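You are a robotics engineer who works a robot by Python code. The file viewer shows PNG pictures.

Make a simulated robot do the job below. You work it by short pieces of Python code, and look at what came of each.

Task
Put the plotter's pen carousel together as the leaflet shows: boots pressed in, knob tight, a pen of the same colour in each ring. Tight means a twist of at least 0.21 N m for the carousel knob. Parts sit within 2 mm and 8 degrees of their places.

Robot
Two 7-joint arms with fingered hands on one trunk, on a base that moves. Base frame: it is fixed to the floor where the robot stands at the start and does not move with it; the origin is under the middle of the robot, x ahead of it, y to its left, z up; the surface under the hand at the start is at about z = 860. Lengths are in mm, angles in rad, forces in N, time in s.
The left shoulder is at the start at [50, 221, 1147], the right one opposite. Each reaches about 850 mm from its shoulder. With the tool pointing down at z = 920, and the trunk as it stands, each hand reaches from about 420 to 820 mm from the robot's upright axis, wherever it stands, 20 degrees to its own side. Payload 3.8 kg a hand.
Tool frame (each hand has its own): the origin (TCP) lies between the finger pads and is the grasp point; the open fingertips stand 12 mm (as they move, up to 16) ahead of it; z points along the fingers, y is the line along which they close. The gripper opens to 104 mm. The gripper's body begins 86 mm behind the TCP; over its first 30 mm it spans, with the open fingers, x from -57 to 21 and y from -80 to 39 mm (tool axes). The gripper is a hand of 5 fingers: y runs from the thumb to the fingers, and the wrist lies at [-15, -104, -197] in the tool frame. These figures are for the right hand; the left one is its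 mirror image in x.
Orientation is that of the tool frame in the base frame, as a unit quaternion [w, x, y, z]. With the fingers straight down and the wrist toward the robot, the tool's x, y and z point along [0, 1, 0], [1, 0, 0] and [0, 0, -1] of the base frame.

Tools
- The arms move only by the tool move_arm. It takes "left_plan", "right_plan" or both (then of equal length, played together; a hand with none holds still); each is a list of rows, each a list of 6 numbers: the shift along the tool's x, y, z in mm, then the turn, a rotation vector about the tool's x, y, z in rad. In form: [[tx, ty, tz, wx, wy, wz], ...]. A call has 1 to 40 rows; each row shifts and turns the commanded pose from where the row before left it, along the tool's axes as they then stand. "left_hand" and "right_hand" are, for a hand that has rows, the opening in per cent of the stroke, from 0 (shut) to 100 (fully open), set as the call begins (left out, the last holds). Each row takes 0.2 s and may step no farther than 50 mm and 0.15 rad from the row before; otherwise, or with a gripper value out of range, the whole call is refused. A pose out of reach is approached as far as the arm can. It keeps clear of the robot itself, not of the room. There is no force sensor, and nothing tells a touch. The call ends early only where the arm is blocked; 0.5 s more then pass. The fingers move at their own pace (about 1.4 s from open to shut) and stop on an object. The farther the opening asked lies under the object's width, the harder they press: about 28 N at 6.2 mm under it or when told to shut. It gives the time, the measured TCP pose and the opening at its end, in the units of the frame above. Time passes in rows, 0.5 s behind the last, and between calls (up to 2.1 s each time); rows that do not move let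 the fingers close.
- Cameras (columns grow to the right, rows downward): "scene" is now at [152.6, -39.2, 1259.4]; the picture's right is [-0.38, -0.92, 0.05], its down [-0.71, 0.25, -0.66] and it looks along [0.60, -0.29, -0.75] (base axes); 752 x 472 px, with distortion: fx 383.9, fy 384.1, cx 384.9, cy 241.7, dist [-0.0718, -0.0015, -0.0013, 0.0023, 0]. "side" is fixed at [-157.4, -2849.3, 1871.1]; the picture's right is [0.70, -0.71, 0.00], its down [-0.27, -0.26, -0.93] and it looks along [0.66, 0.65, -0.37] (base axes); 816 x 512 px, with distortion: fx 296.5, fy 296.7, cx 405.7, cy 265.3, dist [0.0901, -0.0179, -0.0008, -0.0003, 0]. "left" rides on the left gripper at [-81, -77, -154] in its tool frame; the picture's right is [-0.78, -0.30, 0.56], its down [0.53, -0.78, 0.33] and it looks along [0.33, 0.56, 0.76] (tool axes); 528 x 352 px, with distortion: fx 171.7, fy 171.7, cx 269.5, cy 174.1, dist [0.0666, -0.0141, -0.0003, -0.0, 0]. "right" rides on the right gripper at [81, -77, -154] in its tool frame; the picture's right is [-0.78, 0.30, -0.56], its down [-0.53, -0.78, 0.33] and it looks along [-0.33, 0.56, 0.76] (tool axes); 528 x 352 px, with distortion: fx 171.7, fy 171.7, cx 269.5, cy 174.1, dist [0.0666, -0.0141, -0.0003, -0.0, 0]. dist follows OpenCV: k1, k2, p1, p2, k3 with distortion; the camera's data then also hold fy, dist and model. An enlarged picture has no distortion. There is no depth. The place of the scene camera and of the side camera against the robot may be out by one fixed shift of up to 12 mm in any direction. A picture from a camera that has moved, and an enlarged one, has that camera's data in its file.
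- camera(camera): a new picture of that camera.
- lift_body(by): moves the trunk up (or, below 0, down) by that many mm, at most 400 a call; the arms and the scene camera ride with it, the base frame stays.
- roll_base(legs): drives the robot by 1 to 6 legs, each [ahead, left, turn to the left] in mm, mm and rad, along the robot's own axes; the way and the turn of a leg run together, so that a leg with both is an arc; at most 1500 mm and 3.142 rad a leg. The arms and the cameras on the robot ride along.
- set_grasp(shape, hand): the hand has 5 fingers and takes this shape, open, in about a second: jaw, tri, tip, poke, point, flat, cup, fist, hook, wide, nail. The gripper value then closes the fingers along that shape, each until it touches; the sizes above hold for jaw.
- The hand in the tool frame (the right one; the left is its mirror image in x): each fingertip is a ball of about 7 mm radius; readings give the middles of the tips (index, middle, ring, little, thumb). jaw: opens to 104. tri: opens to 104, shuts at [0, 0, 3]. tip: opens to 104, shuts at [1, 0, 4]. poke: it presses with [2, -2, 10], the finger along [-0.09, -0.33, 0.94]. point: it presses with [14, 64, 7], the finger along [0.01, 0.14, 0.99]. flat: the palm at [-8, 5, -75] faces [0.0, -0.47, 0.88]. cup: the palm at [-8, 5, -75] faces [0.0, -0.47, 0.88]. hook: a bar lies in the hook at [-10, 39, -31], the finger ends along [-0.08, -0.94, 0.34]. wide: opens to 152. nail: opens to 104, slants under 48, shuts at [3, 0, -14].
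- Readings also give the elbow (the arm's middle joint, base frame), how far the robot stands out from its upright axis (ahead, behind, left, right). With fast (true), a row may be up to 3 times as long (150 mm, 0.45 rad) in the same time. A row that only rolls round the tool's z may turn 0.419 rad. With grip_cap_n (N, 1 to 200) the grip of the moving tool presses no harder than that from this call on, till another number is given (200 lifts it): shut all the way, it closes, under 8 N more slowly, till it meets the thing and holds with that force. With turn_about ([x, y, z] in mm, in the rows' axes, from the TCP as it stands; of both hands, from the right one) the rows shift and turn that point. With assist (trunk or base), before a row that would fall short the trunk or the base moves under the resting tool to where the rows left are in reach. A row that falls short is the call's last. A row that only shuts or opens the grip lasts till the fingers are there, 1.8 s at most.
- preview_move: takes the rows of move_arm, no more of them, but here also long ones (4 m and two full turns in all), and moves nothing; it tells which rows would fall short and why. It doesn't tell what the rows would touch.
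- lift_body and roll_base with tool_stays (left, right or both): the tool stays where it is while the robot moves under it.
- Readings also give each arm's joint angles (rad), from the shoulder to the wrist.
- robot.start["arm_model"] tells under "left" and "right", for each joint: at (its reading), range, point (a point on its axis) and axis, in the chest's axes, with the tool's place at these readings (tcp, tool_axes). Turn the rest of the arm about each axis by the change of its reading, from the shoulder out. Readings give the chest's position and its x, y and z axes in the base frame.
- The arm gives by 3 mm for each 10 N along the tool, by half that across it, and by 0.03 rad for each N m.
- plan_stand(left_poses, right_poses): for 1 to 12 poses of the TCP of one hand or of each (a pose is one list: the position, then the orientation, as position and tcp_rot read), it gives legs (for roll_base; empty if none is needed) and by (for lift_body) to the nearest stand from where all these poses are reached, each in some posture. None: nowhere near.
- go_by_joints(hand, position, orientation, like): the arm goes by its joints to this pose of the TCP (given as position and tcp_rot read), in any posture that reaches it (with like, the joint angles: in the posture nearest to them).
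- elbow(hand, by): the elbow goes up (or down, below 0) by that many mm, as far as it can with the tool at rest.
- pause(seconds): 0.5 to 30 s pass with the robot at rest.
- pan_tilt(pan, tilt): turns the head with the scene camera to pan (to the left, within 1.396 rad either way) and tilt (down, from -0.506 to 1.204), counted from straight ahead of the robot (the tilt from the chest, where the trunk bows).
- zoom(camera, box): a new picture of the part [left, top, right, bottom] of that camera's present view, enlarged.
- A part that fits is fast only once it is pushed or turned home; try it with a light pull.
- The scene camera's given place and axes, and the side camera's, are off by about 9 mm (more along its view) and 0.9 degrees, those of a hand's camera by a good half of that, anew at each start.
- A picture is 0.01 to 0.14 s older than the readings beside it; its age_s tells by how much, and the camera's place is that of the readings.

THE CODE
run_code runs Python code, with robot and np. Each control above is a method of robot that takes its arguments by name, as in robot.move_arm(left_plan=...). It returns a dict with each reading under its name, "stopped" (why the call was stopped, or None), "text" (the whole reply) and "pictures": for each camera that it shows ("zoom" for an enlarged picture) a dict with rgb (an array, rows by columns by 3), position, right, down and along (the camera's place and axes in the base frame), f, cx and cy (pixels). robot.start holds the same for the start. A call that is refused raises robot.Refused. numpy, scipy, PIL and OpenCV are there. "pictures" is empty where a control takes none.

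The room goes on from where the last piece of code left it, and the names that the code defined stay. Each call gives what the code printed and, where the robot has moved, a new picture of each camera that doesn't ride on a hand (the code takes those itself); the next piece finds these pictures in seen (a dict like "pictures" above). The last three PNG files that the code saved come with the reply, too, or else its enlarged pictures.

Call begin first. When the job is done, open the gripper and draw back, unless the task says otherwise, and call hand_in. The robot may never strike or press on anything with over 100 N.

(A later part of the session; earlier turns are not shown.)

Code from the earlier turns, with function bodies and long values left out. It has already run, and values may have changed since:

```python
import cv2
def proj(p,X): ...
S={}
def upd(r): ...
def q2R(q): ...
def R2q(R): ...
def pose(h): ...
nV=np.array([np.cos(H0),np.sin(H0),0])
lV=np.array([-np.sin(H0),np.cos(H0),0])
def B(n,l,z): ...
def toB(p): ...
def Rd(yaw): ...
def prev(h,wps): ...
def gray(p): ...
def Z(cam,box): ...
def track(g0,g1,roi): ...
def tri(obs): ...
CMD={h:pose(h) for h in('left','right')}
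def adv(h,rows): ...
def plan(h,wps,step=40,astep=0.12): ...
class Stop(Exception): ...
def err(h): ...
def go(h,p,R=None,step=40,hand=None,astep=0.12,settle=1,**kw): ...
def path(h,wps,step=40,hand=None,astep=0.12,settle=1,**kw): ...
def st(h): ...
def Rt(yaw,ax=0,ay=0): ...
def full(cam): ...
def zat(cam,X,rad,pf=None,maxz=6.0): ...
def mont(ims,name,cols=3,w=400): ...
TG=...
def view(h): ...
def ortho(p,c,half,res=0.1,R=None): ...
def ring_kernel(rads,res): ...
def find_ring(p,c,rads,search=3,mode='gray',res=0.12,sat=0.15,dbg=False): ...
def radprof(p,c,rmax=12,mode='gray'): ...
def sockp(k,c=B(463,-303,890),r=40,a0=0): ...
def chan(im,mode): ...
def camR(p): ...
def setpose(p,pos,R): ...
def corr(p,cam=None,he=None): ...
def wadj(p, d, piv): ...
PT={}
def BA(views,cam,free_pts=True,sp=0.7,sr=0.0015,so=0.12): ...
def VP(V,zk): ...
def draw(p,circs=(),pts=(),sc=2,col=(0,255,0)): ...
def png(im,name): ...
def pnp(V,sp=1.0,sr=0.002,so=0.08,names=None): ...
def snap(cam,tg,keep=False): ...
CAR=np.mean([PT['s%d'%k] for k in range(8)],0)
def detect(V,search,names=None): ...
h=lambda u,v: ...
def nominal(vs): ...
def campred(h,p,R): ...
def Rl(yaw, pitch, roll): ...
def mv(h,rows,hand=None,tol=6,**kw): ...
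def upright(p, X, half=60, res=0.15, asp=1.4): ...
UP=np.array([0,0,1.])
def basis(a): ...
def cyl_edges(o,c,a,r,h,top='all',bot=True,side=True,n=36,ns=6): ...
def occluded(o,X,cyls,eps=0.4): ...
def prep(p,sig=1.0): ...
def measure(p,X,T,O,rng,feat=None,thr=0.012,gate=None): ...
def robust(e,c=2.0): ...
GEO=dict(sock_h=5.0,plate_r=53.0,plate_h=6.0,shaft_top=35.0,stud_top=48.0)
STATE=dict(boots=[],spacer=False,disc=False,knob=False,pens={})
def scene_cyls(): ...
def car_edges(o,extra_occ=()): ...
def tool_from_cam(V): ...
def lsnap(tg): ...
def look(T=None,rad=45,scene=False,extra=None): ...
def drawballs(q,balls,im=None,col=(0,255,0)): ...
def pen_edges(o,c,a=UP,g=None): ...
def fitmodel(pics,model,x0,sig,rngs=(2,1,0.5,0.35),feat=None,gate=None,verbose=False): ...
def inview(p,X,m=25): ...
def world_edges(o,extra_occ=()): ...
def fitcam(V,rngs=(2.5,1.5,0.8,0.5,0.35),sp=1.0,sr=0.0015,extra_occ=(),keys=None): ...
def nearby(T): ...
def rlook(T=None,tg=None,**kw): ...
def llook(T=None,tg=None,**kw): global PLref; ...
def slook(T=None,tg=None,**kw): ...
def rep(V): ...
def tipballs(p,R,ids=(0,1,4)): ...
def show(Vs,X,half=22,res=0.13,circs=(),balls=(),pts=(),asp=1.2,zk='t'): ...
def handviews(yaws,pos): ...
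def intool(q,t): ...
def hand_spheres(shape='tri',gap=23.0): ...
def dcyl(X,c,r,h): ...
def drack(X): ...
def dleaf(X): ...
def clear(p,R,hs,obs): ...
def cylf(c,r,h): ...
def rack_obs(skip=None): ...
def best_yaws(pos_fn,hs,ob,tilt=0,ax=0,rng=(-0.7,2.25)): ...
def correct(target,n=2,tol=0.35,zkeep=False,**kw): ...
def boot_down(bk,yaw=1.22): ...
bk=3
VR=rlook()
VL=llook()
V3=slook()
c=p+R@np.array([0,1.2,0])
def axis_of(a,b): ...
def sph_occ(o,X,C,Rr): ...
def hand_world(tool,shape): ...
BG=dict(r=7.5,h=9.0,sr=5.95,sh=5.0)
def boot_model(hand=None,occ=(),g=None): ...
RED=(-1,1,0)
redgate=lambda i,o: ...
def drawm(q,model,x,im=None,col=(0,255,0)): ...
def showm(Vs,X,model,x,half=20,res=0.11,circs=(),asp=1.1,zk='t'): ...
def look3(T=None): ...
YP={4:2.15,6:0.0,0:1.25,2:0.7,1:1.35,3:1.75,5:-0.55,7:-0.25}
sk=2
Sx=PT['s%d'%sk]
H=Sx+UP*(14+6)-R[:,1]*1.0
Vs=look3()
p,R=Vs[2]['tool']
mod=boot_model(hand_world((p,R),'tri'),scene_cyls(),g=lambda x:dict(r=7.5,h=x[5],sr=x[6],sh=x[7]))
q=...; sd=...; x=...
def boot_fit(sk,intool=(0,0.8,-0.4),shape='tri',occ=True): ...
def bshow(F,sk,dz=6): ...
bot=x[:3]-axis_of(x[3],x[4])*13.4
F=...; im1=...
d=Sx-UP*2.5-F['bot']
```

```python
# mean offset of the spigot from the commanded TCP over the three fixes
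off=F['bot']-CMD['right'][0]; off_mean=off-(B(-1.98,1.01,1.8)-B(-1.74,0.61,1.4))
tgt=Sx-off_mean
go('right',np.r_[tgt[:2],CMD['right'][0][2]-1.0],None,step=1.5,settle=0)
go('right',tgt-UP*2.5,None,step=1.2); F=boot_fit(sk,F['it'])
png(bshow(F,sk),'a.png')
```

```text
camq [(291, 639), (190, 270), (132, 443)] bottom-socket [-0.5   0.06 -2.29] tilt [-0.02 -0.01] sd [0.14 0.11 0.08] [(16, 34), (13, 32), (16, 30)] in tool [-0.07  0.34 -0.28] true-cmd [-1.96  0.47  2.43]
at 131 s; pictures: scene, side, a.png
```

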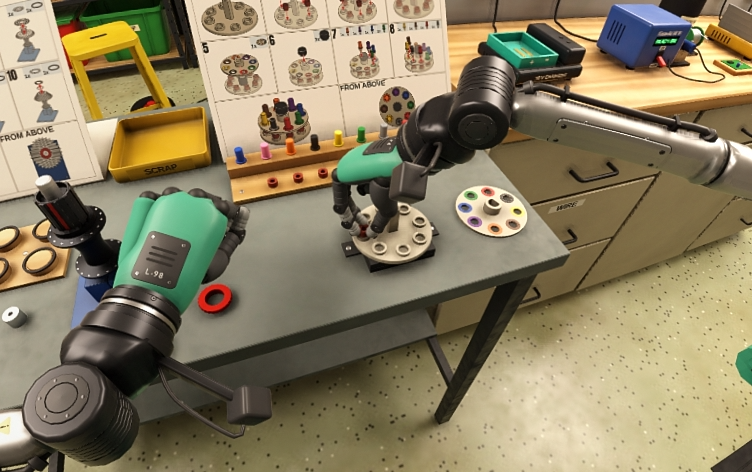

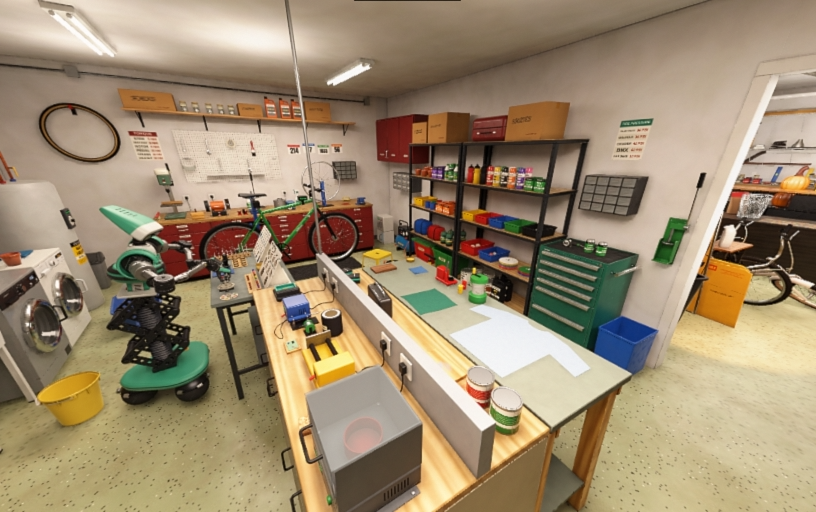

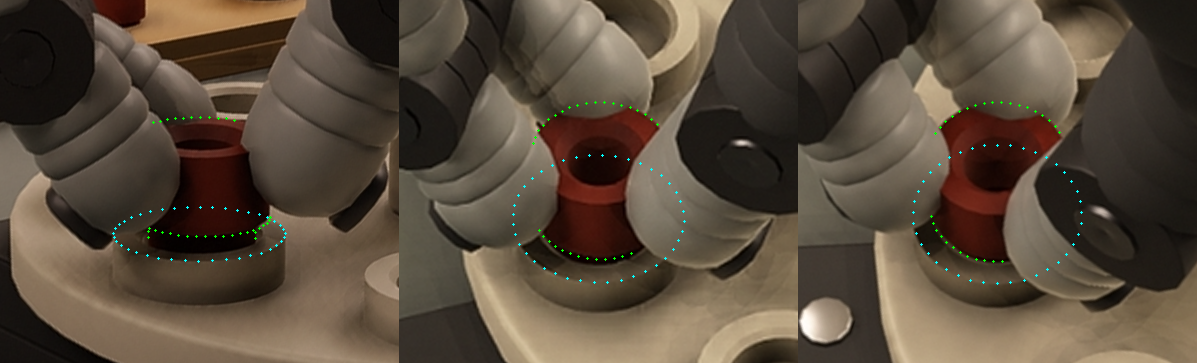

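```python
go('right',CMD['right'][0]-UP*3,None,step=1.0); F=boot_fit(sk,F['it']); im1=bshow(F,sk); print(S['right_opening'],S['right_fingertips'])
png(im1,'a.png')
```

```text
camq [(282, 638), (182, 270), (129, 452)] bottom-socket [-0.39 -0.21 -3.99] tilt [ 0.02 -0.01] sd [0.16 0.11 0.09] [(14, 29), (13, 32), (13, 31)] in tool [-0.63  0.29 -0.28] true-cmd [-1.69  0.59  3.74]
6.2 [[8.7, 7.8, 4.4], [-9.5, 8.3, 4.2], [-25.1, -4.5, -66.3], [-37.0, -4.9, -71.4], [0.0, -13.2, 2.3]]
at 131 s; pictures: scene, side, a.png
```

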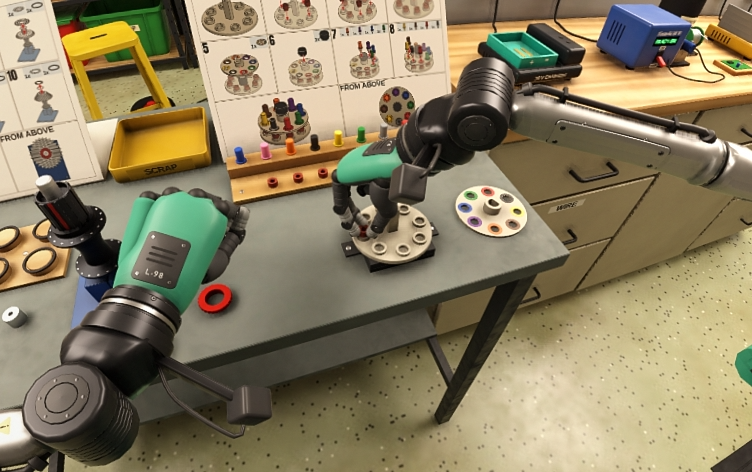

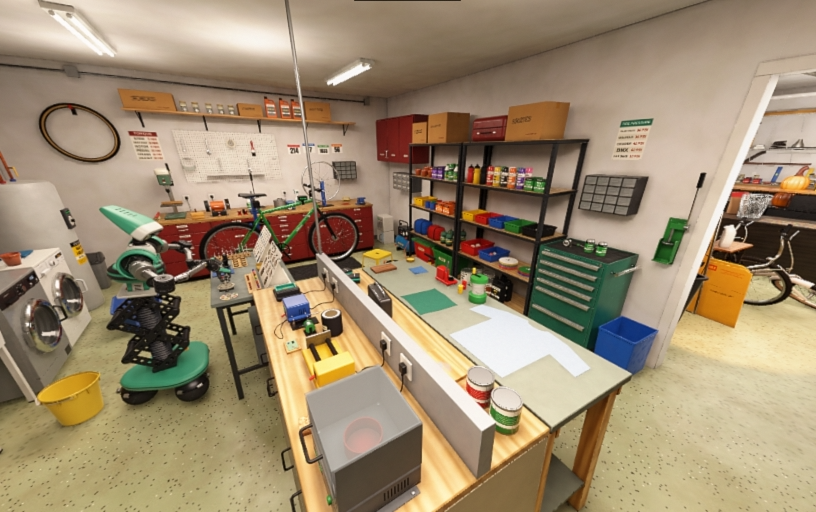

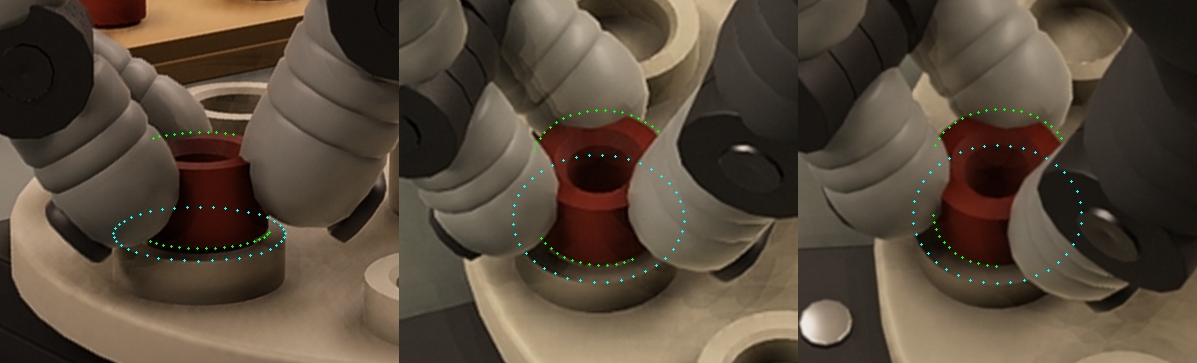

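```python
def boot_meas(ks,Vs=None):
    out={}
    if Vs is None:
        tg={'car':TG['car']}
        for k in ks: tg['k%d'%k]=(PT['s%d'%k]+UP*5,20)
        Vs=[llook(tg=tg),slook(tg=tg),rlook(tg=tg)]
    hw=hand_world(Vs[2]['tool'],S['right_shape'] if S['right_shape'] in('tri','tip') else 'tip')
    for k in ks:
        occ=[c for c in scene_cyls() if np.linalg.norm((c[0]-PT['s%d'%k])[:2])>1]
        def mod(x,o):
            X,T,O,K=cyl_edges(o,x[:3],axis_of(x[3],x[4]),7.5,9,top='back',bot=False,n=48,ns=8)
            m=~occluded(o,X,occ)&~sph_occ(o,X,*hw); return X[m],T[m],O[m]
        pics=[VP(V,'k%d'%k) for V in Vs if 'k%d'%k in V['z']]
        x,sd,q=fitmodel(pics,mod,np.r_[PT['s%d'%k]+UP*9.6,0,0],[.7,.7,1.5,.05,.05],feat=RED,gate=redgate,rngs=(1.5,0.8,0.5,0.35))
        print('boot',k,'top-socket',toB(x[:3]-PT['s%d'%k]),'tilt',x[3:],'sdz %.2f'%sd[2],q); out[k]=(x,mod)
    return Vs,out
go('right',CMD['right'][0]+UP*1.5,None,step=1.5,settle=0)
mv('right',[[0]*6]*3,hand=18); print(S['right_opening'])
go('right',CMD['right'][0]+UP*12,None,step=4,settle=0); go('right',CMD['right'][0]+UP*45,None,step=20,settle=2)
STATE['boots'].append(sk)
def scene_cyls():
    cy=[(PT['s%d'%k],UP,9.5,5.0) for k in range(8)]+[(CAR+UP*GEO['shaft_top'],UP,8,GEO['shaft_top']+5),(CAR+UP*GEO['stud_top'],UP,4,14)]
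    cy+=[(PT['s%d'%k]+UP*9.5,UP,7.6,10) for k in STATE['boots']]
    return cy+STATE.get('cyls',[])
Vs,o=boot_meas([sk])
png(showm(Vs,PT['s%d'%sk]+UP*4,o[sk][1],o[sk][0],14,0.08,zk='k%d'%sk),'a.png')
```

```text
19.4
boot 2 top-socket [-0.19  0.3   8.76] tilt [-0.03  0.03] sdz 0.13 [(33, 40), (40, 40), (37, 41)]
at 136 s; pictures: scene, side, a.png
```

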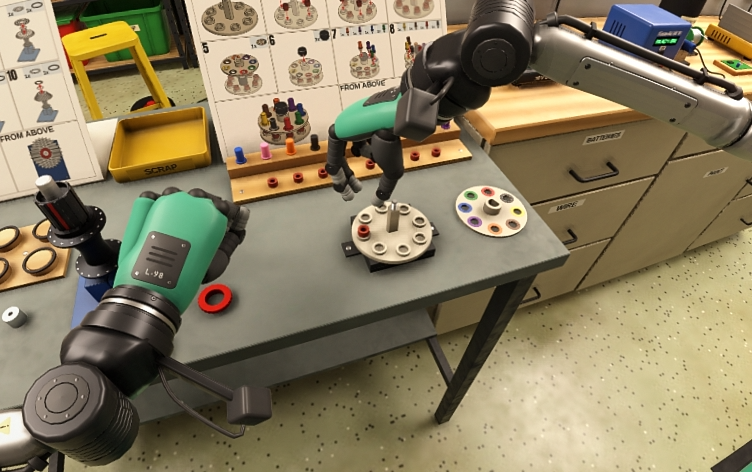

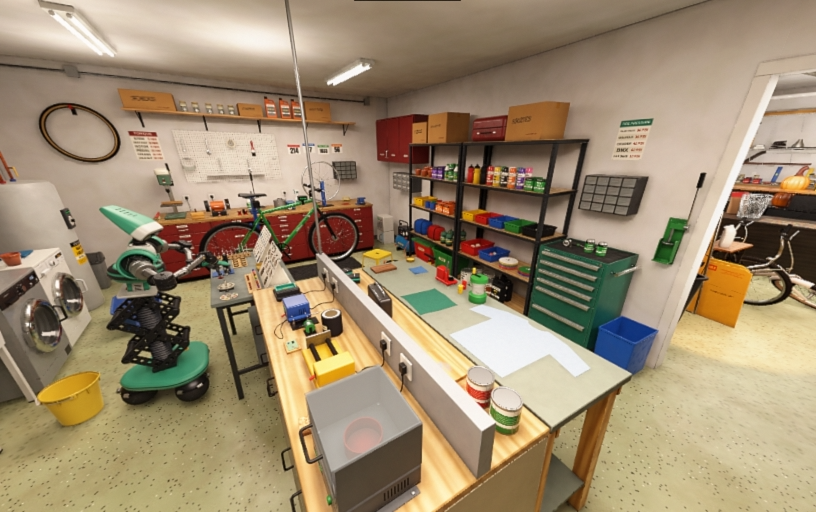

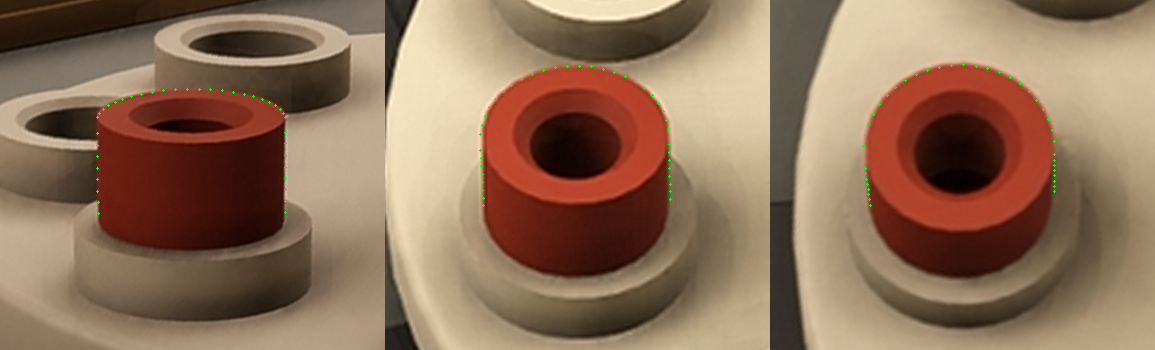

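```python
ZT=968
def check_path(wps):
    r=robot.preview_move(right_plan=plan('right',wps,4000,3)); t=r['text'].split('\n')[0]
    if 'every row is in reach' not in t: raise Stop('preview: '+t)
def offs(V): return V['tool'][0]-V['cmd'][0]
def boot_pick(bk,yaw=1.22):
    Tb=PT['b%d'%bk]; R=Rd(yaw); G=Tb-R[:,1]*1.4; G[2]=882.3
    print('clear',clear(G,R,hand_spheres('tri',22),rack_obs(bk)))
    p=CMD['right'][0]; o0=B(-2,0.7,1.2)
    wps=[(np.r_[p[:2],max(p[2],ZT)],None),(np.r_[G[:2],ZT]-nV*15,R),(G+UP*50-o0,R),(G+UP*18-o0,R,16)]
    check_path(wps+[(G,R)]); path('right',wps,hand=22,settle=2)
    V1=rlook(); o=offs(V1); assert np.linalg.norm(o)<6 and V1['q'][0]>150,(o,V1['q'])
    go('right',G+UP*10-o,None,step=5); V2=rlook(); o=(o+2*offs(V2))/3
    go('right',G-UP*0.7-o,None,step=4); V3=rlook(); e=V3['tool'][0]-G; print('at boot',toB(e),V3['q'])
    if np.linalg.norm(e[:2])>1.2 or e[2]>0.8:
        go('right',CMD['right'][0]-e*[0.7,0.7,1 if e[2]>0.8 else 0],None); V3=rlook(); e=V3['tool'][0]-G; print('at boot',toB(e),V3['q'])
    assert np.linalg.norm(e[:2])<1.6 and e[2]<1.3
    mv('right',[[0]*6]*4,hand=0,grip_cap_n=10)
    path('right',[(CMD['right'][0]+UP*9,None,3),(CMD['right'][0]+UP*33,None,8)],settle=0); print('opening',S['right_opening'])
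    STATE['tray'].remove(bk)
    assert 3.5<S['right_opening']<10
def boot_hover(sk,yaw=None):
    R=Rd(YP[sk] if yaw is None else yaw); Sx=PT['s%d'%sk]; H=Sx+UP*(13.6+7)-R[:,1]*0.5-B(-1.5,0.4,1.2)
    wps=[(CMD['right'][0]*[1,1,0]+UP*ZT,None),(np.r_[H[:2],ZT],R),(H+UP*15,R,20),(H,R,8)]
    check_path(wps+[(H-UP*12,R)]); path('right',wps,settle=2)
    F=boot_fit(sk); assert sum(a for a,b in F['q'])>30 and abs(F['x'][3:]).max()<0.15
    o1=F['bot']-CMD['right'][0]
    go('right',Sx+UP*3-o1,None,step=3); F=boot_fit(sk,F['it']); F['o']=(o1+1.5*(F['bot']-CMD['right'][0]))/2.5
    return F
def boot_insert(sk,F,depth=2.6):
    Sx=PT['s%d'%sk]; tgt=Sx-F['o']
    path('right',[(tgt+UP*1.5,None,1.5),(tgt-UP*depth,None,1.1)]); F2=boot_fit(sk,F['it']); F2['o']=F['o']; return F2
def boot_release(sk,push=2.0,op=17):
    if push:
        go('right',CMD['right'][0]-UP*push,None,step=1.0); go('right',CMD['right'][0]+UP*1.2,None,step=1.5,settle=0)
    mv('right',[[0]*6]*3,hand=op)
    path('right',[(CMD['right'][0]+UP*12,None,4),(CMD['right'][0]+UP*60,None,20)],settle=2)
    STATE['boots'].append(sk); Vs,o=boot_meas([sk]); return showm(Vs,PT['s%d'%sk]+UP*4,o[sk][1],o[sk][0],20,0.11,zk='k%d'%sk)
boot_pick(4); F=boot_hover(0); im1=bshow(F,0); F=boot_insert(0,F); png(np.vstack([im1,bshow(F,0)]),'a.png')
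```

```text
clear (3.0, 'b5:t2.7')
at boot [0.72 0.72 1.18] (428, 863, 0.16)
at boot [-0.17  0.21 -0.31] (432, 864, 0.16)
opening 6.9
camq [(255, 587), (226, 299), (195, 293)] bottom-socket [0.53 0.76 8.03] tilt [-0.01  0.07] sd [0.12 0.14 0.08] [(32, 56), (24, 45), (15, 43)] in tool [ 0.28  2.01 -0.82] true-cmd [-1.34  0.65  1.37]
camq [(245, 578), (210, 280), (189, 307)] bottom-socket [-0.82 -0.79  2.69] tilt [-0.01  0.08] sd [0.12 0.14 0.08] [(36, 55), (24, 45), (17, 43)] in tool [ 0.36  1.93 -0.86] true-cmd [-2.07 -0.08  1.03]
camq [(218, 578), (217, 280), (202, 341)] bottom-socket [ 0.14  0.76 -2.3 ] tilt [ 0.02 -0.03] sd [0.2  0.15 0.11] [(11, 28), (15, 28), (14, 30)] in tool [-0.27  1.04 -0.62] true-cmd [-1.52  0.63  1.72]
at 149 s; pictures: scene, side, a.png
```

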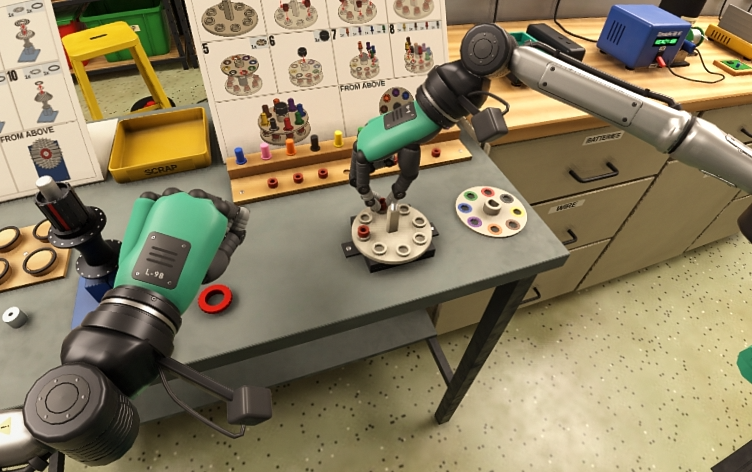

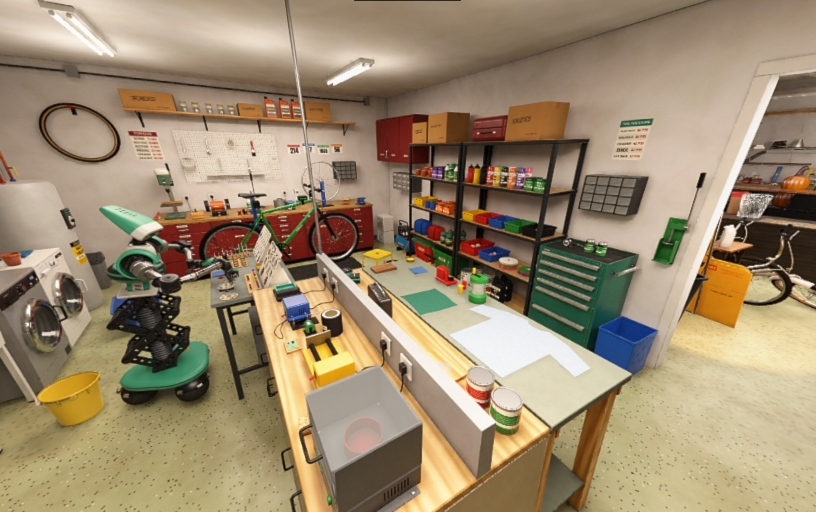

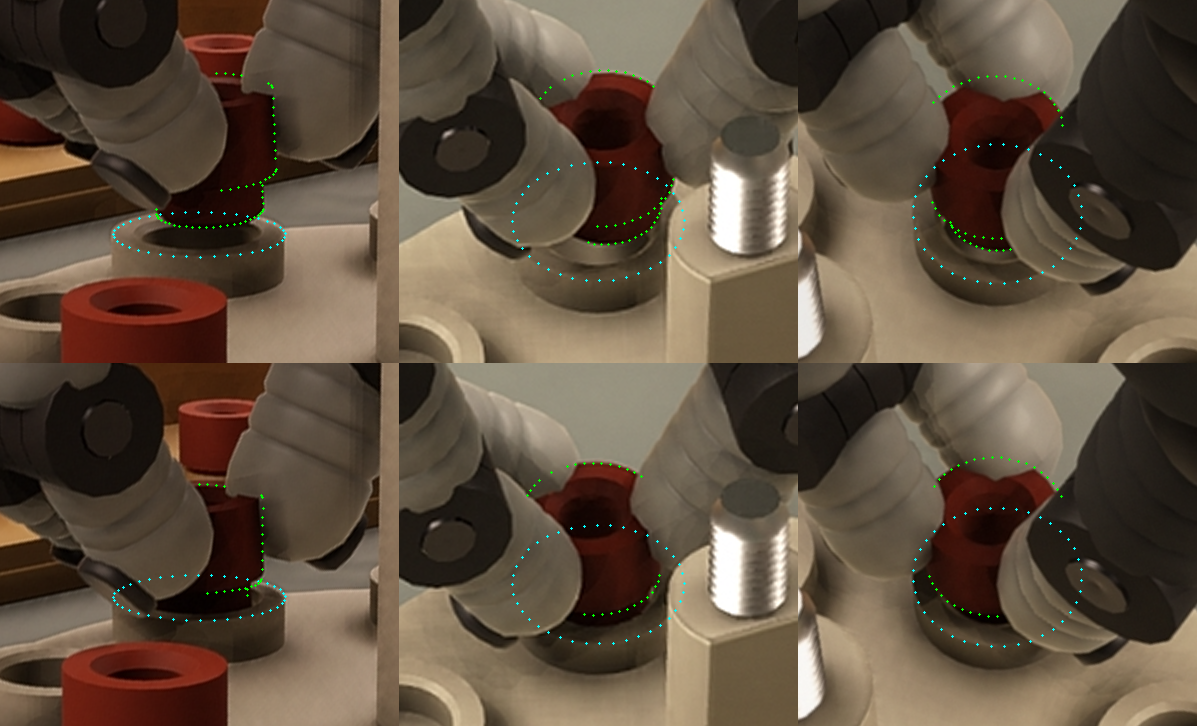

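```python
im0=boot_release(0)
boot_pick(5); F=boot_hover(6); im1=bshow(F,6); F=boot_insert(6,F); png(np.vstack([im0,im1,bshow(F,6)]),'a.png')
```

```text
boot 0 top-socket [-0.34  0.2   8.77] tilt [-0.06  0.01] sdz 0.10 [(27, 40), (37, 40), (38, 41)]
clear (2.9, 'b6:t2.7')
at boot [-0.47  0.05 -0.62] (399, 776, 0.16)
opening 6.6
camq [(277, 533), (195, 253), (200, 295)] bottom-socket [-0.58  0.34  7.02] tilt [-0.01 -0.  ] sd [0.15 0.19 0.1 ] [(34, 62), (26, 41), (24, 45)] in tool [ 0.08  0.1  -0.98] true-cmd [-1.83  0.6   0.24]
camq [(279, 533), (190, 253), (168, 291)] bottom-socket [ 0.08 -0.48  3.7 ] tilt [-0.02  0.01] sd [0.13 0.21 0.1 ] [(33, 62), (21, 41), (25, 45)] in tool [ 0.21 -0.06 -1.04] true-cmd [-1.72  0.19  0.88]
camq [(270, 533), (191, 253), (177, 296)] bottom-socket [-0.28  0.28 -1.61] tilt [ 0.02 -0.06] sd [0.12 0.13 0.09] [(19, 36), (13, 28), (15, 41)] in tool [-0.14  0.1  -0.75] true-cmd [-1.61  0.07  1.85]
at 168 s; pictures: scene, side, a.png
```

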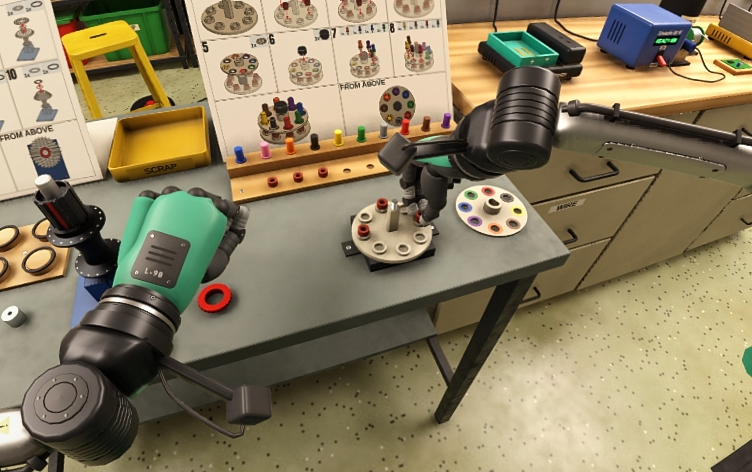

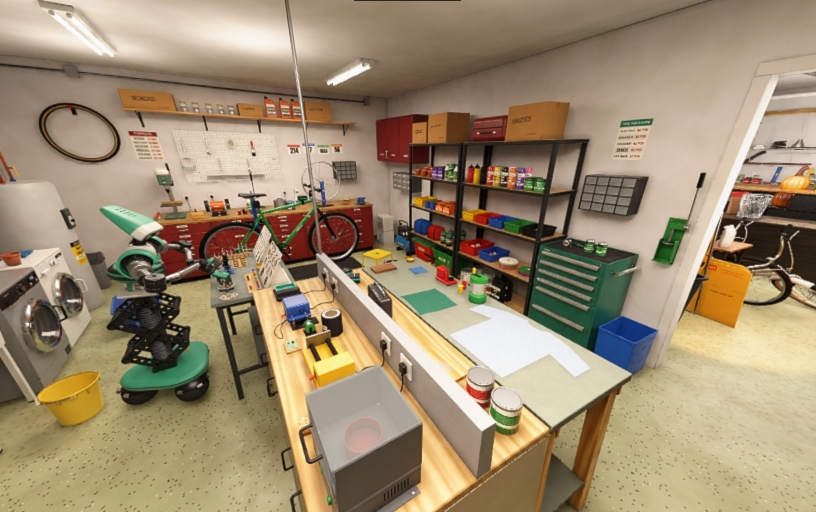

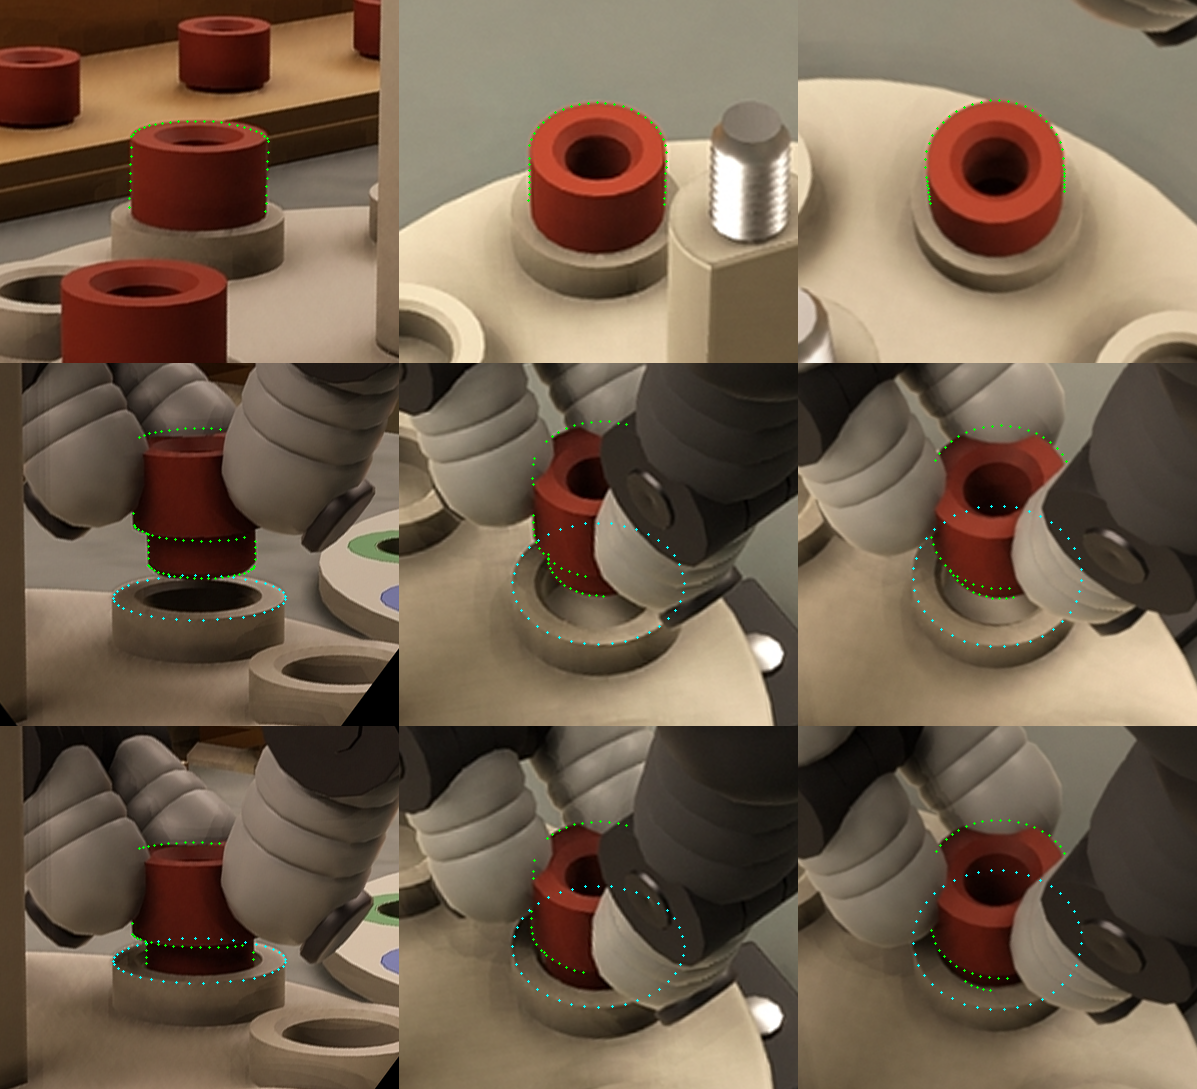

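```python
im0=boot_release(6,push=3.0)
boot_pick(6); F=boot_hover(4); im1=bshow(F,4); F=boot_insert(4,F); png(np.vstack([im0,im1,bshow(F,4)]),'a.png')
```

```text
boot 6 top-socket [0.12 0.03 9.02] tilt [-0.01  0.01] sdz 0.12 [(32, 41), (37, 40), (36, 41)]
clear (2.9, 'b7:t2.7')
at boot [ 0.24  0.57 -0.5 ] (290, 607, 0.16)
opening 5.0
code31:38: RuntimeWarning: Mean of empty slice.
  ppm=p['f']/((X-p['position'])@p['along']); R=int(np.ceil(rng*ppm.mean()))+4; s=np.arange(-R,R+0.01,0.5)
numpy/_core/_methods.py:144: RuntimeWarning: invalid value encountered in scalar divide
  ret = ret.dtype.type(ret / rcount)
Traceback (most recent call last):
  File "code48", line 27, in boot_hover
    F=boot_fit(sk); assert sum(a for a,b in F['q'])>30 and abs(F['x'][3:]).max()<0.15
  File "code44", line 6, in boot_fit
    x,sd,q=fitmodel([VP(V,'t') for V in Vs],mod,np.r_[p+R@np.array(intool),0,0],[1.2,1.2,1.2,.06,.06],feat=RED,gate=redgate)
           ~~~~~~~~^^^^^^^^^^^^^^^^^^^^^^^^^^^^^^^^^^^^^^^^^^^^^^^^^^^^^^^^^^^^^^^^^^^^^^^^^^^^^^^^^^^^^^^^^^^^^^^^^^^^^^^^^
  File "code34", line 16, in fitmodel
    o=p['position']; X,T,O=model(x,o); uv,nr,ok,ppm=measure(p,X,T,O,rng,feat=feat,gate=gate)
                                                    ~~~~~~~^^^^^^^^^^^^^^^^^^^^^^^^^^^^^^^^^
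  File "code31", line 38, in measure
    ppm=p['f']/((X-p['position'])@p['along']); R=int(np.ceil(rng*ppm.mean()))+4; s=np.arange(-R,R+0.01,0.5)
                                                 ~~~^^^^^^^^^^^^^^^^^^^^^^^^^
ValueError: cannot convert float NaN to integer
at 186 s; pictures: scene, side, 809_zoom.png, 811_zoom.png, 812_zoom.png
```

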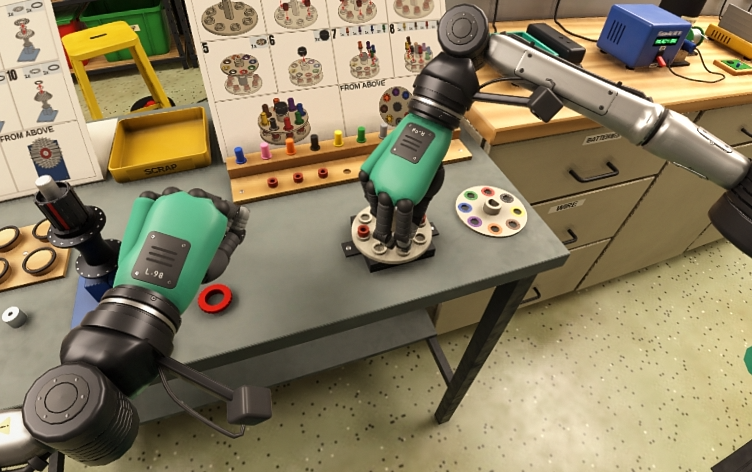

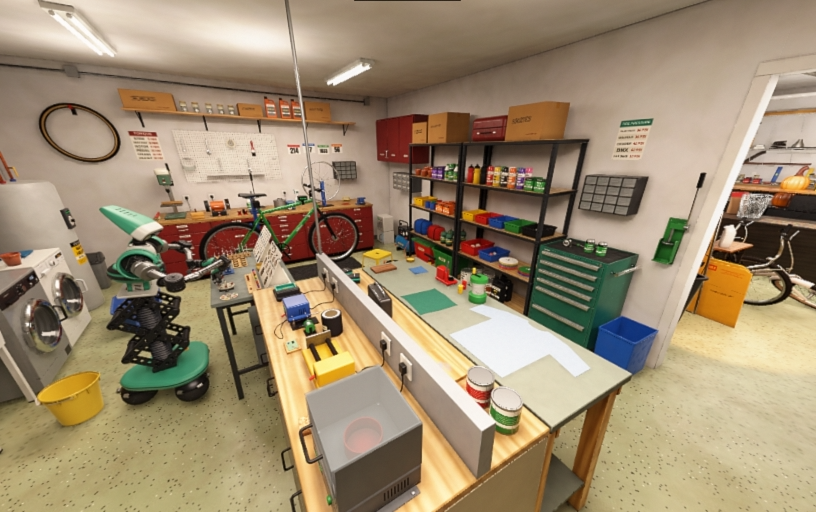

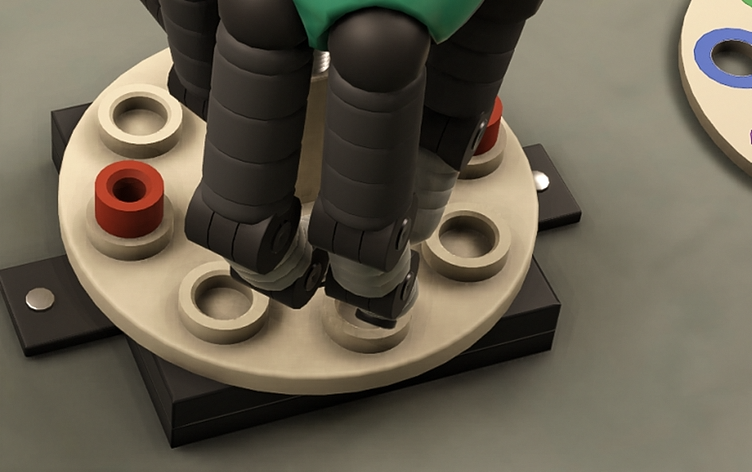

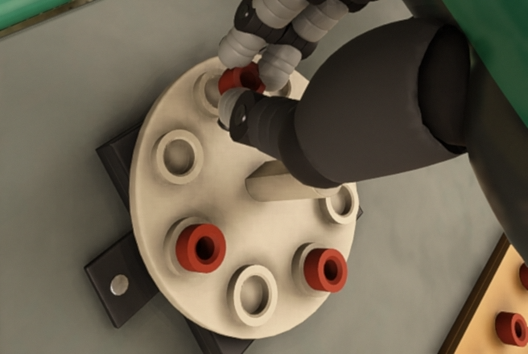

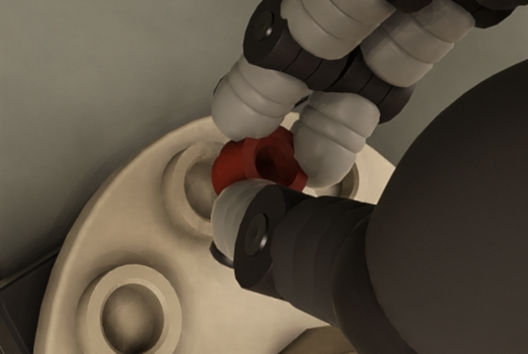

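```python
_measure=measure
def measure(p,X,T,O,rng,**kw):
    if len(X)==0: return np.zeros((0,2)),np.zeros((0,2)),np.zeros(0,bool),np.ones(0)
    return _measure(p,X,T,O,rng,**kw)
def boots_landmarks(o):
    E=[cyl_edges(o,PT['s%d'%k]+UP*9.0,UP,7.45,9,bot=False,n=28,ns=5)[:3] for k in STATE['boots']]
    return tuple(np.concatenate(x) for x in zip(*E))
def scene_cyls():
    cy=[(PT['s%d'%k],UP,9.5,5.0) for k in range(8)]+[(CAR+UP*GEO['shaft_top'],UP,8,GEO['shaft_top']+5),(CAR+UP*GEO['stud_top'],UP,4,14)]
    cy+=[(PT['s%d'%k]+UP*9.0,UP,7.4,10) for k in STATE['boots']]
    return cy+STATE.get('cyls',[])
STATE['more']=[boots_landmarks]
_we=world_edges
def world_edges(o,extra_occ=()):
    X,T,O=_we(o,extra_occ)
    if S['right_shape'] in('tri','tip'):
        C,Rr=hand_world(pose('right'),S['right_shape']); m=~sph_occ(o,X,C,Rr+1.5); X,T,O=X[m],T[m],O[m]
    return X,T,O
sk=4;Sx=PT['s4']
F=boot_fit(sk); o1=F['bot']-CMD['right'][0]; im1=bshow(F,4)
png(np.vstack([im0,im1]),'a.png')
```

```text
camq [(256, 476), (127, 151), (140, 244)] bottom-socket [ 1.18 -0.9   6.93] tilt [-0.07  0.03] sd [0.17 0.17 0.07] [(22, 46), (0, 0), (14, 39)] in tool [ 0.05  0.6  -0.38] true-cmd [-1.15 -0.09  0.71]
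at 186 s; pictures: a.png
```

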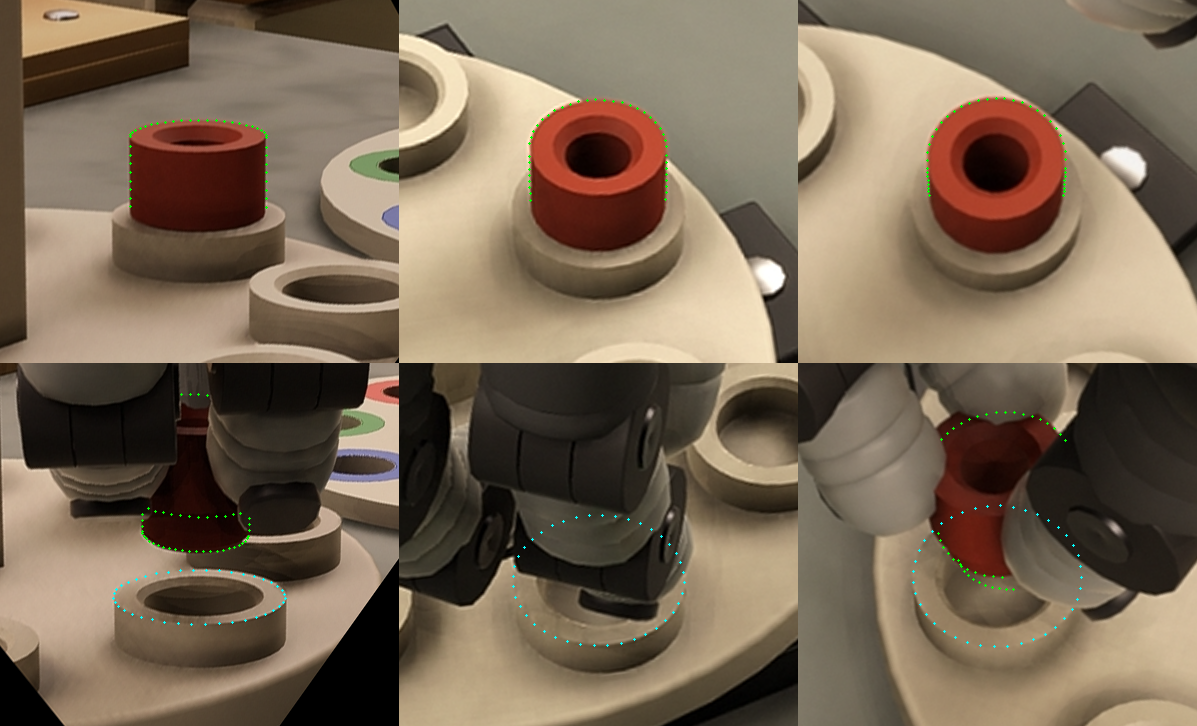

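```python
def stack_edges(o,c,a,parts,n=48):
    """outline of coaxial cylinders; parts: (depth of top below c, r, h, samples)"""
    E=[cyl_edges(o,c-a*d,a,r,h,top='back',n=n,ns=ns) for d,r,h,ns in parts]
    ids=np.concatenate([np.full(len(e[0]),i) for i,e in enumerate(E)]); X,T,O,K=[np.concatenate(z) for z in zip(*E)]
    m=np.ones(len(X),bool); d=(o-X); d/=np.linalg.norm(d,axis=1,keepdims=True); ts=np.arange(-30,30,0.4); Y=X[:,None]+d[:,None]*ts[None,:,None]-c
    z=-(Y@a); rr=np.linalg.norm(Y+z[...,None]*a,axis=2)
    for i,(dp,r,h,ns) in enumerate(parts): m&=~(((z>dp-0.1)&(z<dp+h+0.1)&(rr<r+0.1)).any(1)&(ids!=i))
    return X[m],T[m],O[m]
def boot_model(hand=None,occ=(),g=None):
    def f(x,o):
        X,T,O=stack_edges(o,x[:3],axis_of(x[3],x[4]),[(0,7.45,BG['h'],8),(BG['h'],BG['sr'],BG['sh'],6)])
        m=~occluded(o,X,list(occ))
        if hand is not None: m&=~sph_occ(o,X,*hand)
        return X[m],T[m],O[m]
    return f
F=boot_fit(sk); o1=F['bot']-CMD['right'][0]; im1=bshow(F,4)
go('right',Sx+UP*3-o1,None,step=3); F=boot_fit(sk,F['it']); F['o']=(o1+1.5*(F['bot']-CMD['right'][0]))/2.5
png(np.vstack([im1,bshow(F,4)]),'a.png')
```

```text
camq [(256, 476), (125, 151), (139, 244)] bottom-socket [0.22 1.01 7.07] tilt [-0.01 -0.03] sd [0.21 0.16 0.1 ] [(13, 34), (0, 0), (19, 31)] in tool [-0.39  1.48 -0.53] true-cmd [-1.16 -0.09  0.72]
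camq [(233, 457), (103, 131), (125, 244)] bottom-socket [-0.51  0.36  4.57] tilt [-0.02 -0.03] sd [0.16 0.16 0.1 ] [(13, 35), (0, 0), (20, 30)] in tool [-0.4   1.64 -0.3 ] true-cmd [-1.78  0.13  2.53]
at 187 s; pictures: scene, side, a.png
```

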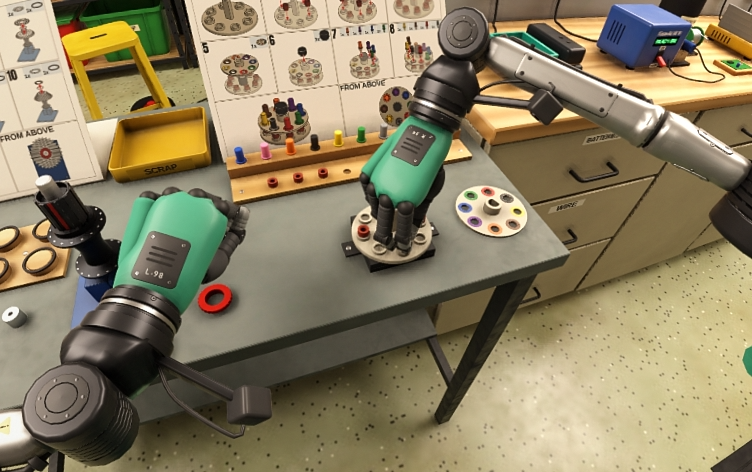

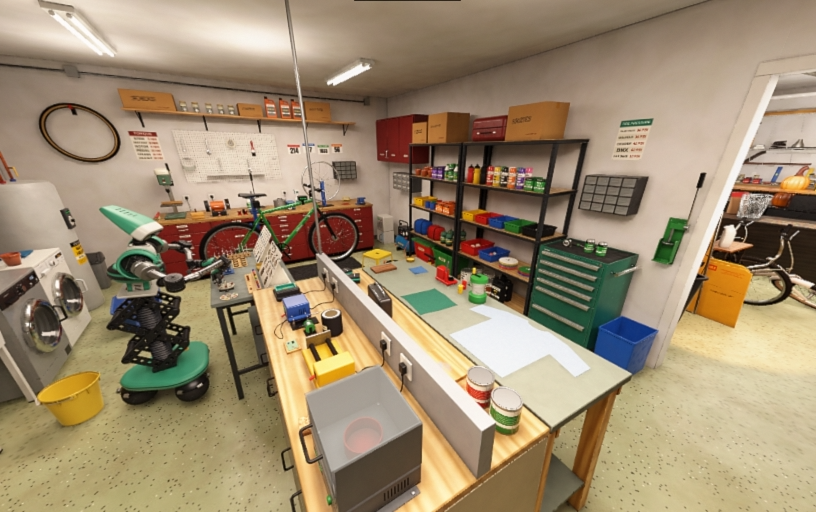

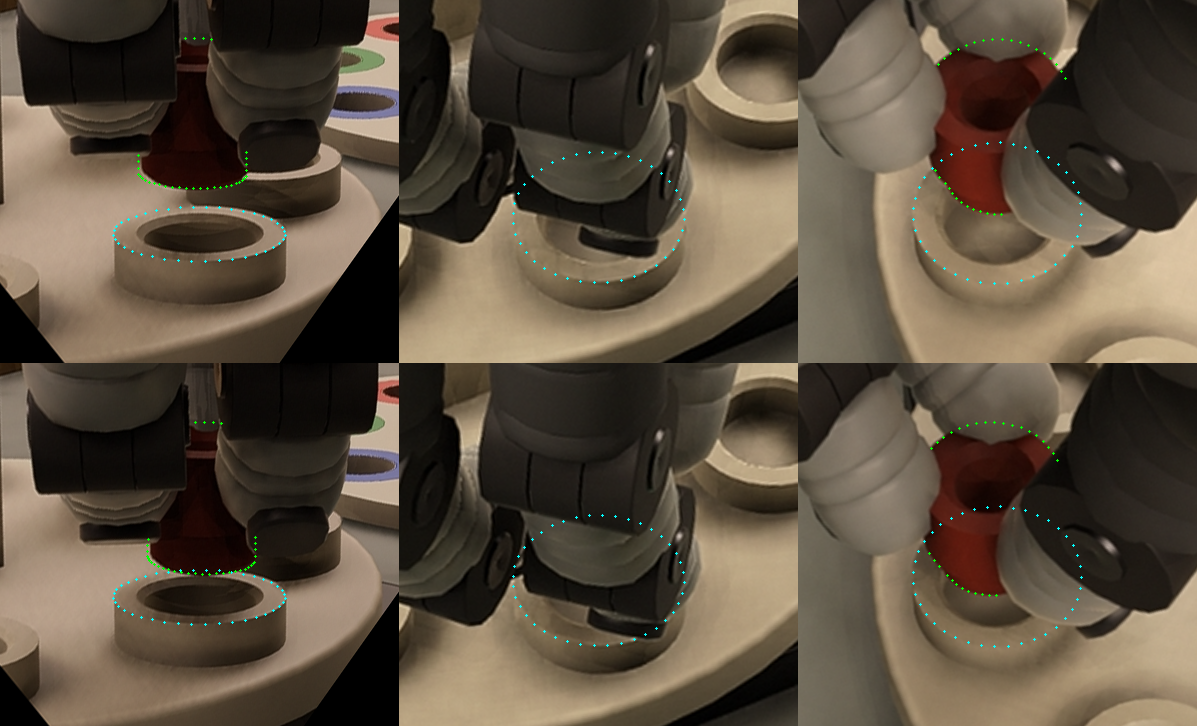

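```python
F=boot_insert(4,F); im1=bshow(F,4); e=F['bot']-PT['s4']
if e[2]<-1.4 and np.linalg.norm(e[:2])<1.0:
    im0=boot_release(4,push=max(1.0,e[2]+4.8)); png(np.vstack([im1,im0]),'a.png')
else: png(im1,'a.png')
```

```text
camq [(190, 389), (63, 115), (65, 231)] bottom-socket [ 1.47  0.87 -0.3 ] tilt [-0.05 -0.03] sd [0.35 0.66 0.85] [(0, 34), (0, 0), (13, 30)] in tool [-0.86  1.36 -0.05] true-cmd [-1.04  0.86  4.44]
at 188 s; pictures: scene, side, a.png
```

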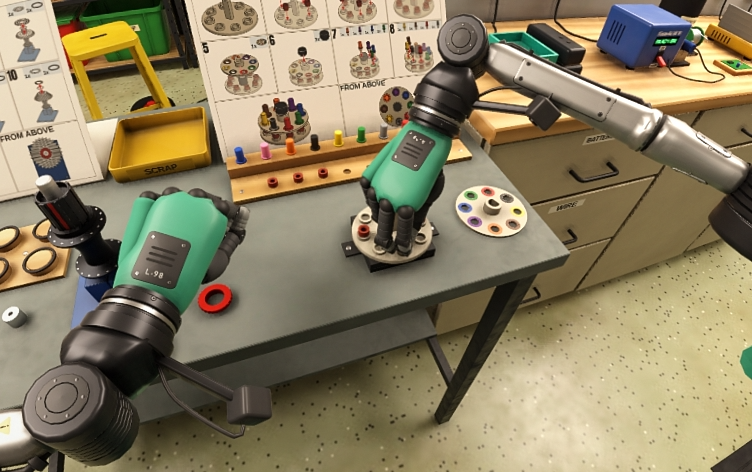

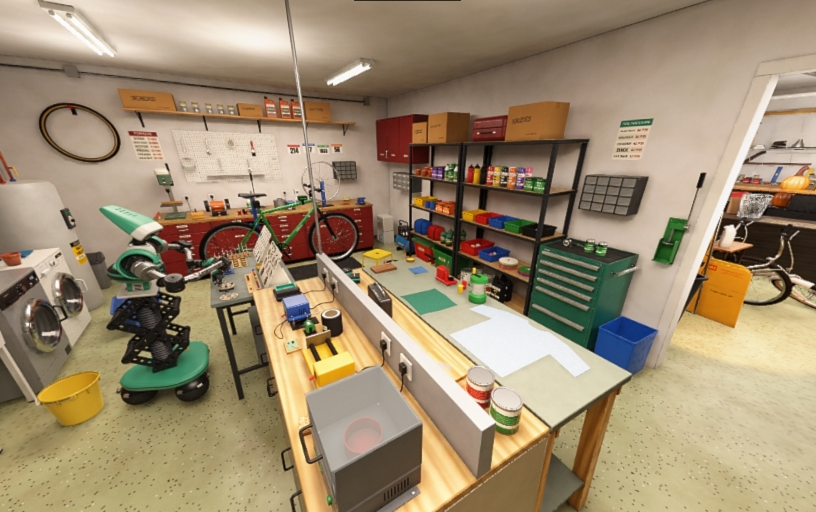

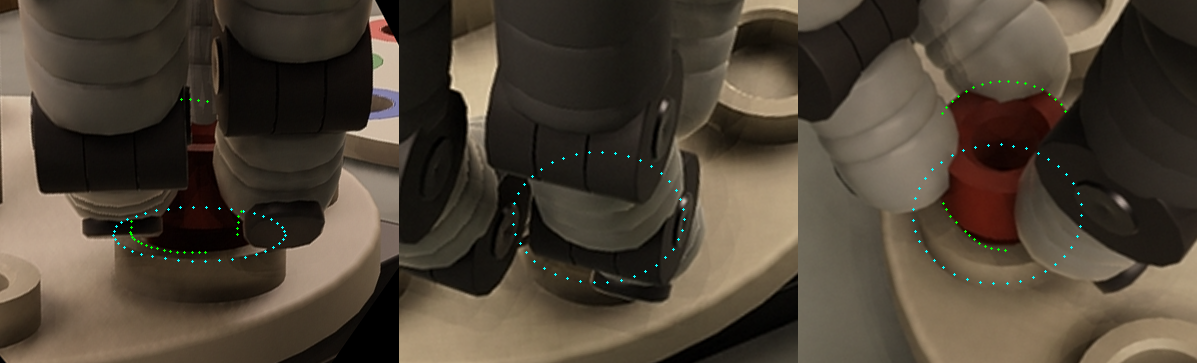

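```python
st('right')
def rlook(T=None,tg=None,**kw):
    T=CMD['right'][0] if T is None else T
    V=snap('right',tg or nearby(T)); best=None
    d1=np.r_[CMD['right'][0]+B(-1.6,0.4,1.2)-V['read'][0],0,0,0]
    for d,rn in ((np.zeros(6),(2.5,1.5,0.8,0.5,0.35)),(d1,(1.5,0.8,0.5,0.35)),(d1/2,(1.0,0.6,0.35)),(np.zeros(6),(1.0,0.6,0.35))):
        V['d']=d.copy(); q=fitcam(V,rngs=rn,**kw)
        if best is None or q[0]>best[0][0]: best=(q,V['d'].copy())
        if q[0]>0.55*q[1]: break
    V['q'],V['d']=best; V['tool']=tool_from_cam(V); return V
F=boot_fit(4,(-0.4,1.6,-0.4)); png(bshow(F,4),'a.png')
```

```text
right t 188.3 cmdB [ 423.5 -310.3  898.5] err [-1.3 -1.1  2. ] [2. 5. 2.] open 4.6 J [ 1.19  0.97 -1.05  1.73  1.95 -1.62 -1.43] elb [ 217. -569. 1070.]
camq [(183, 389), (63, 115), (66, 231)] bottom-socket [-0.13  0.68  2.55] tilt [-0.03 -0.01] sd [0.26 0.41 0.2 ] [(7, 28), (0, 0), (12, 31)] in tool [-0.28  1.51 -2.15] true-cmd [-1.81  1.14  5.2 ]
at 188 s; pictures: a.png
```

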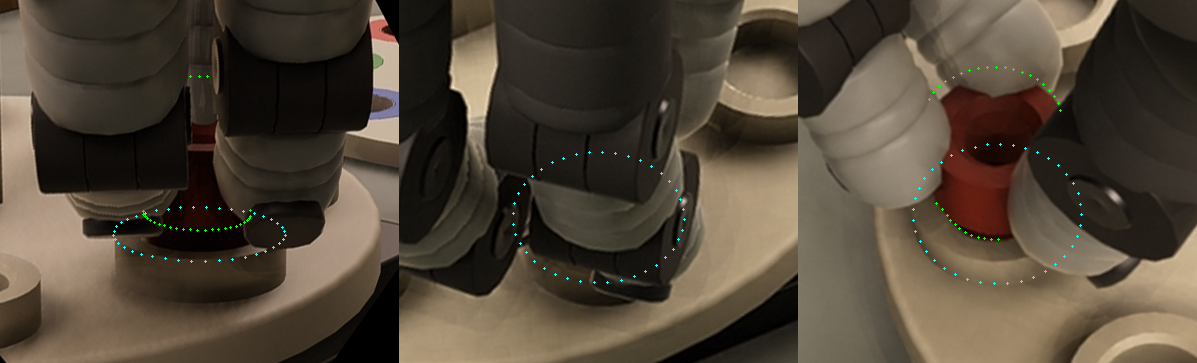

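```python
cs=[(PT['s%d'%k],9.5) for k in range(8)]+[(PT['s%d'%k]+UP*9,7.5,(0,255,255)) for k in STATE['boots']]
VL,V3,VR=F['Vs']
for V,nm in ((VL,'a'),(V3,'b'),(VR,'c')):
    W=dict(V); W['d']=V.get('d0',np.zeros(6)); print(V['d']-W['d'])
    png(draw(upright(VP(W,'car'),CAR,45 if nm=='a' else 58,0.16,1.5),cs,sc=1),nm+'.png')
```

```text
[ 0.63 -0.01 -0.2  -0.   -0.   -0.  ]
[ 0.09  0.    0.08  0.   -0.   -0.  ]
[-0.44  0.2   1.51  0.   -0.    0.  ]
at 188 s; pictures: a.png, b.png, c.png
```

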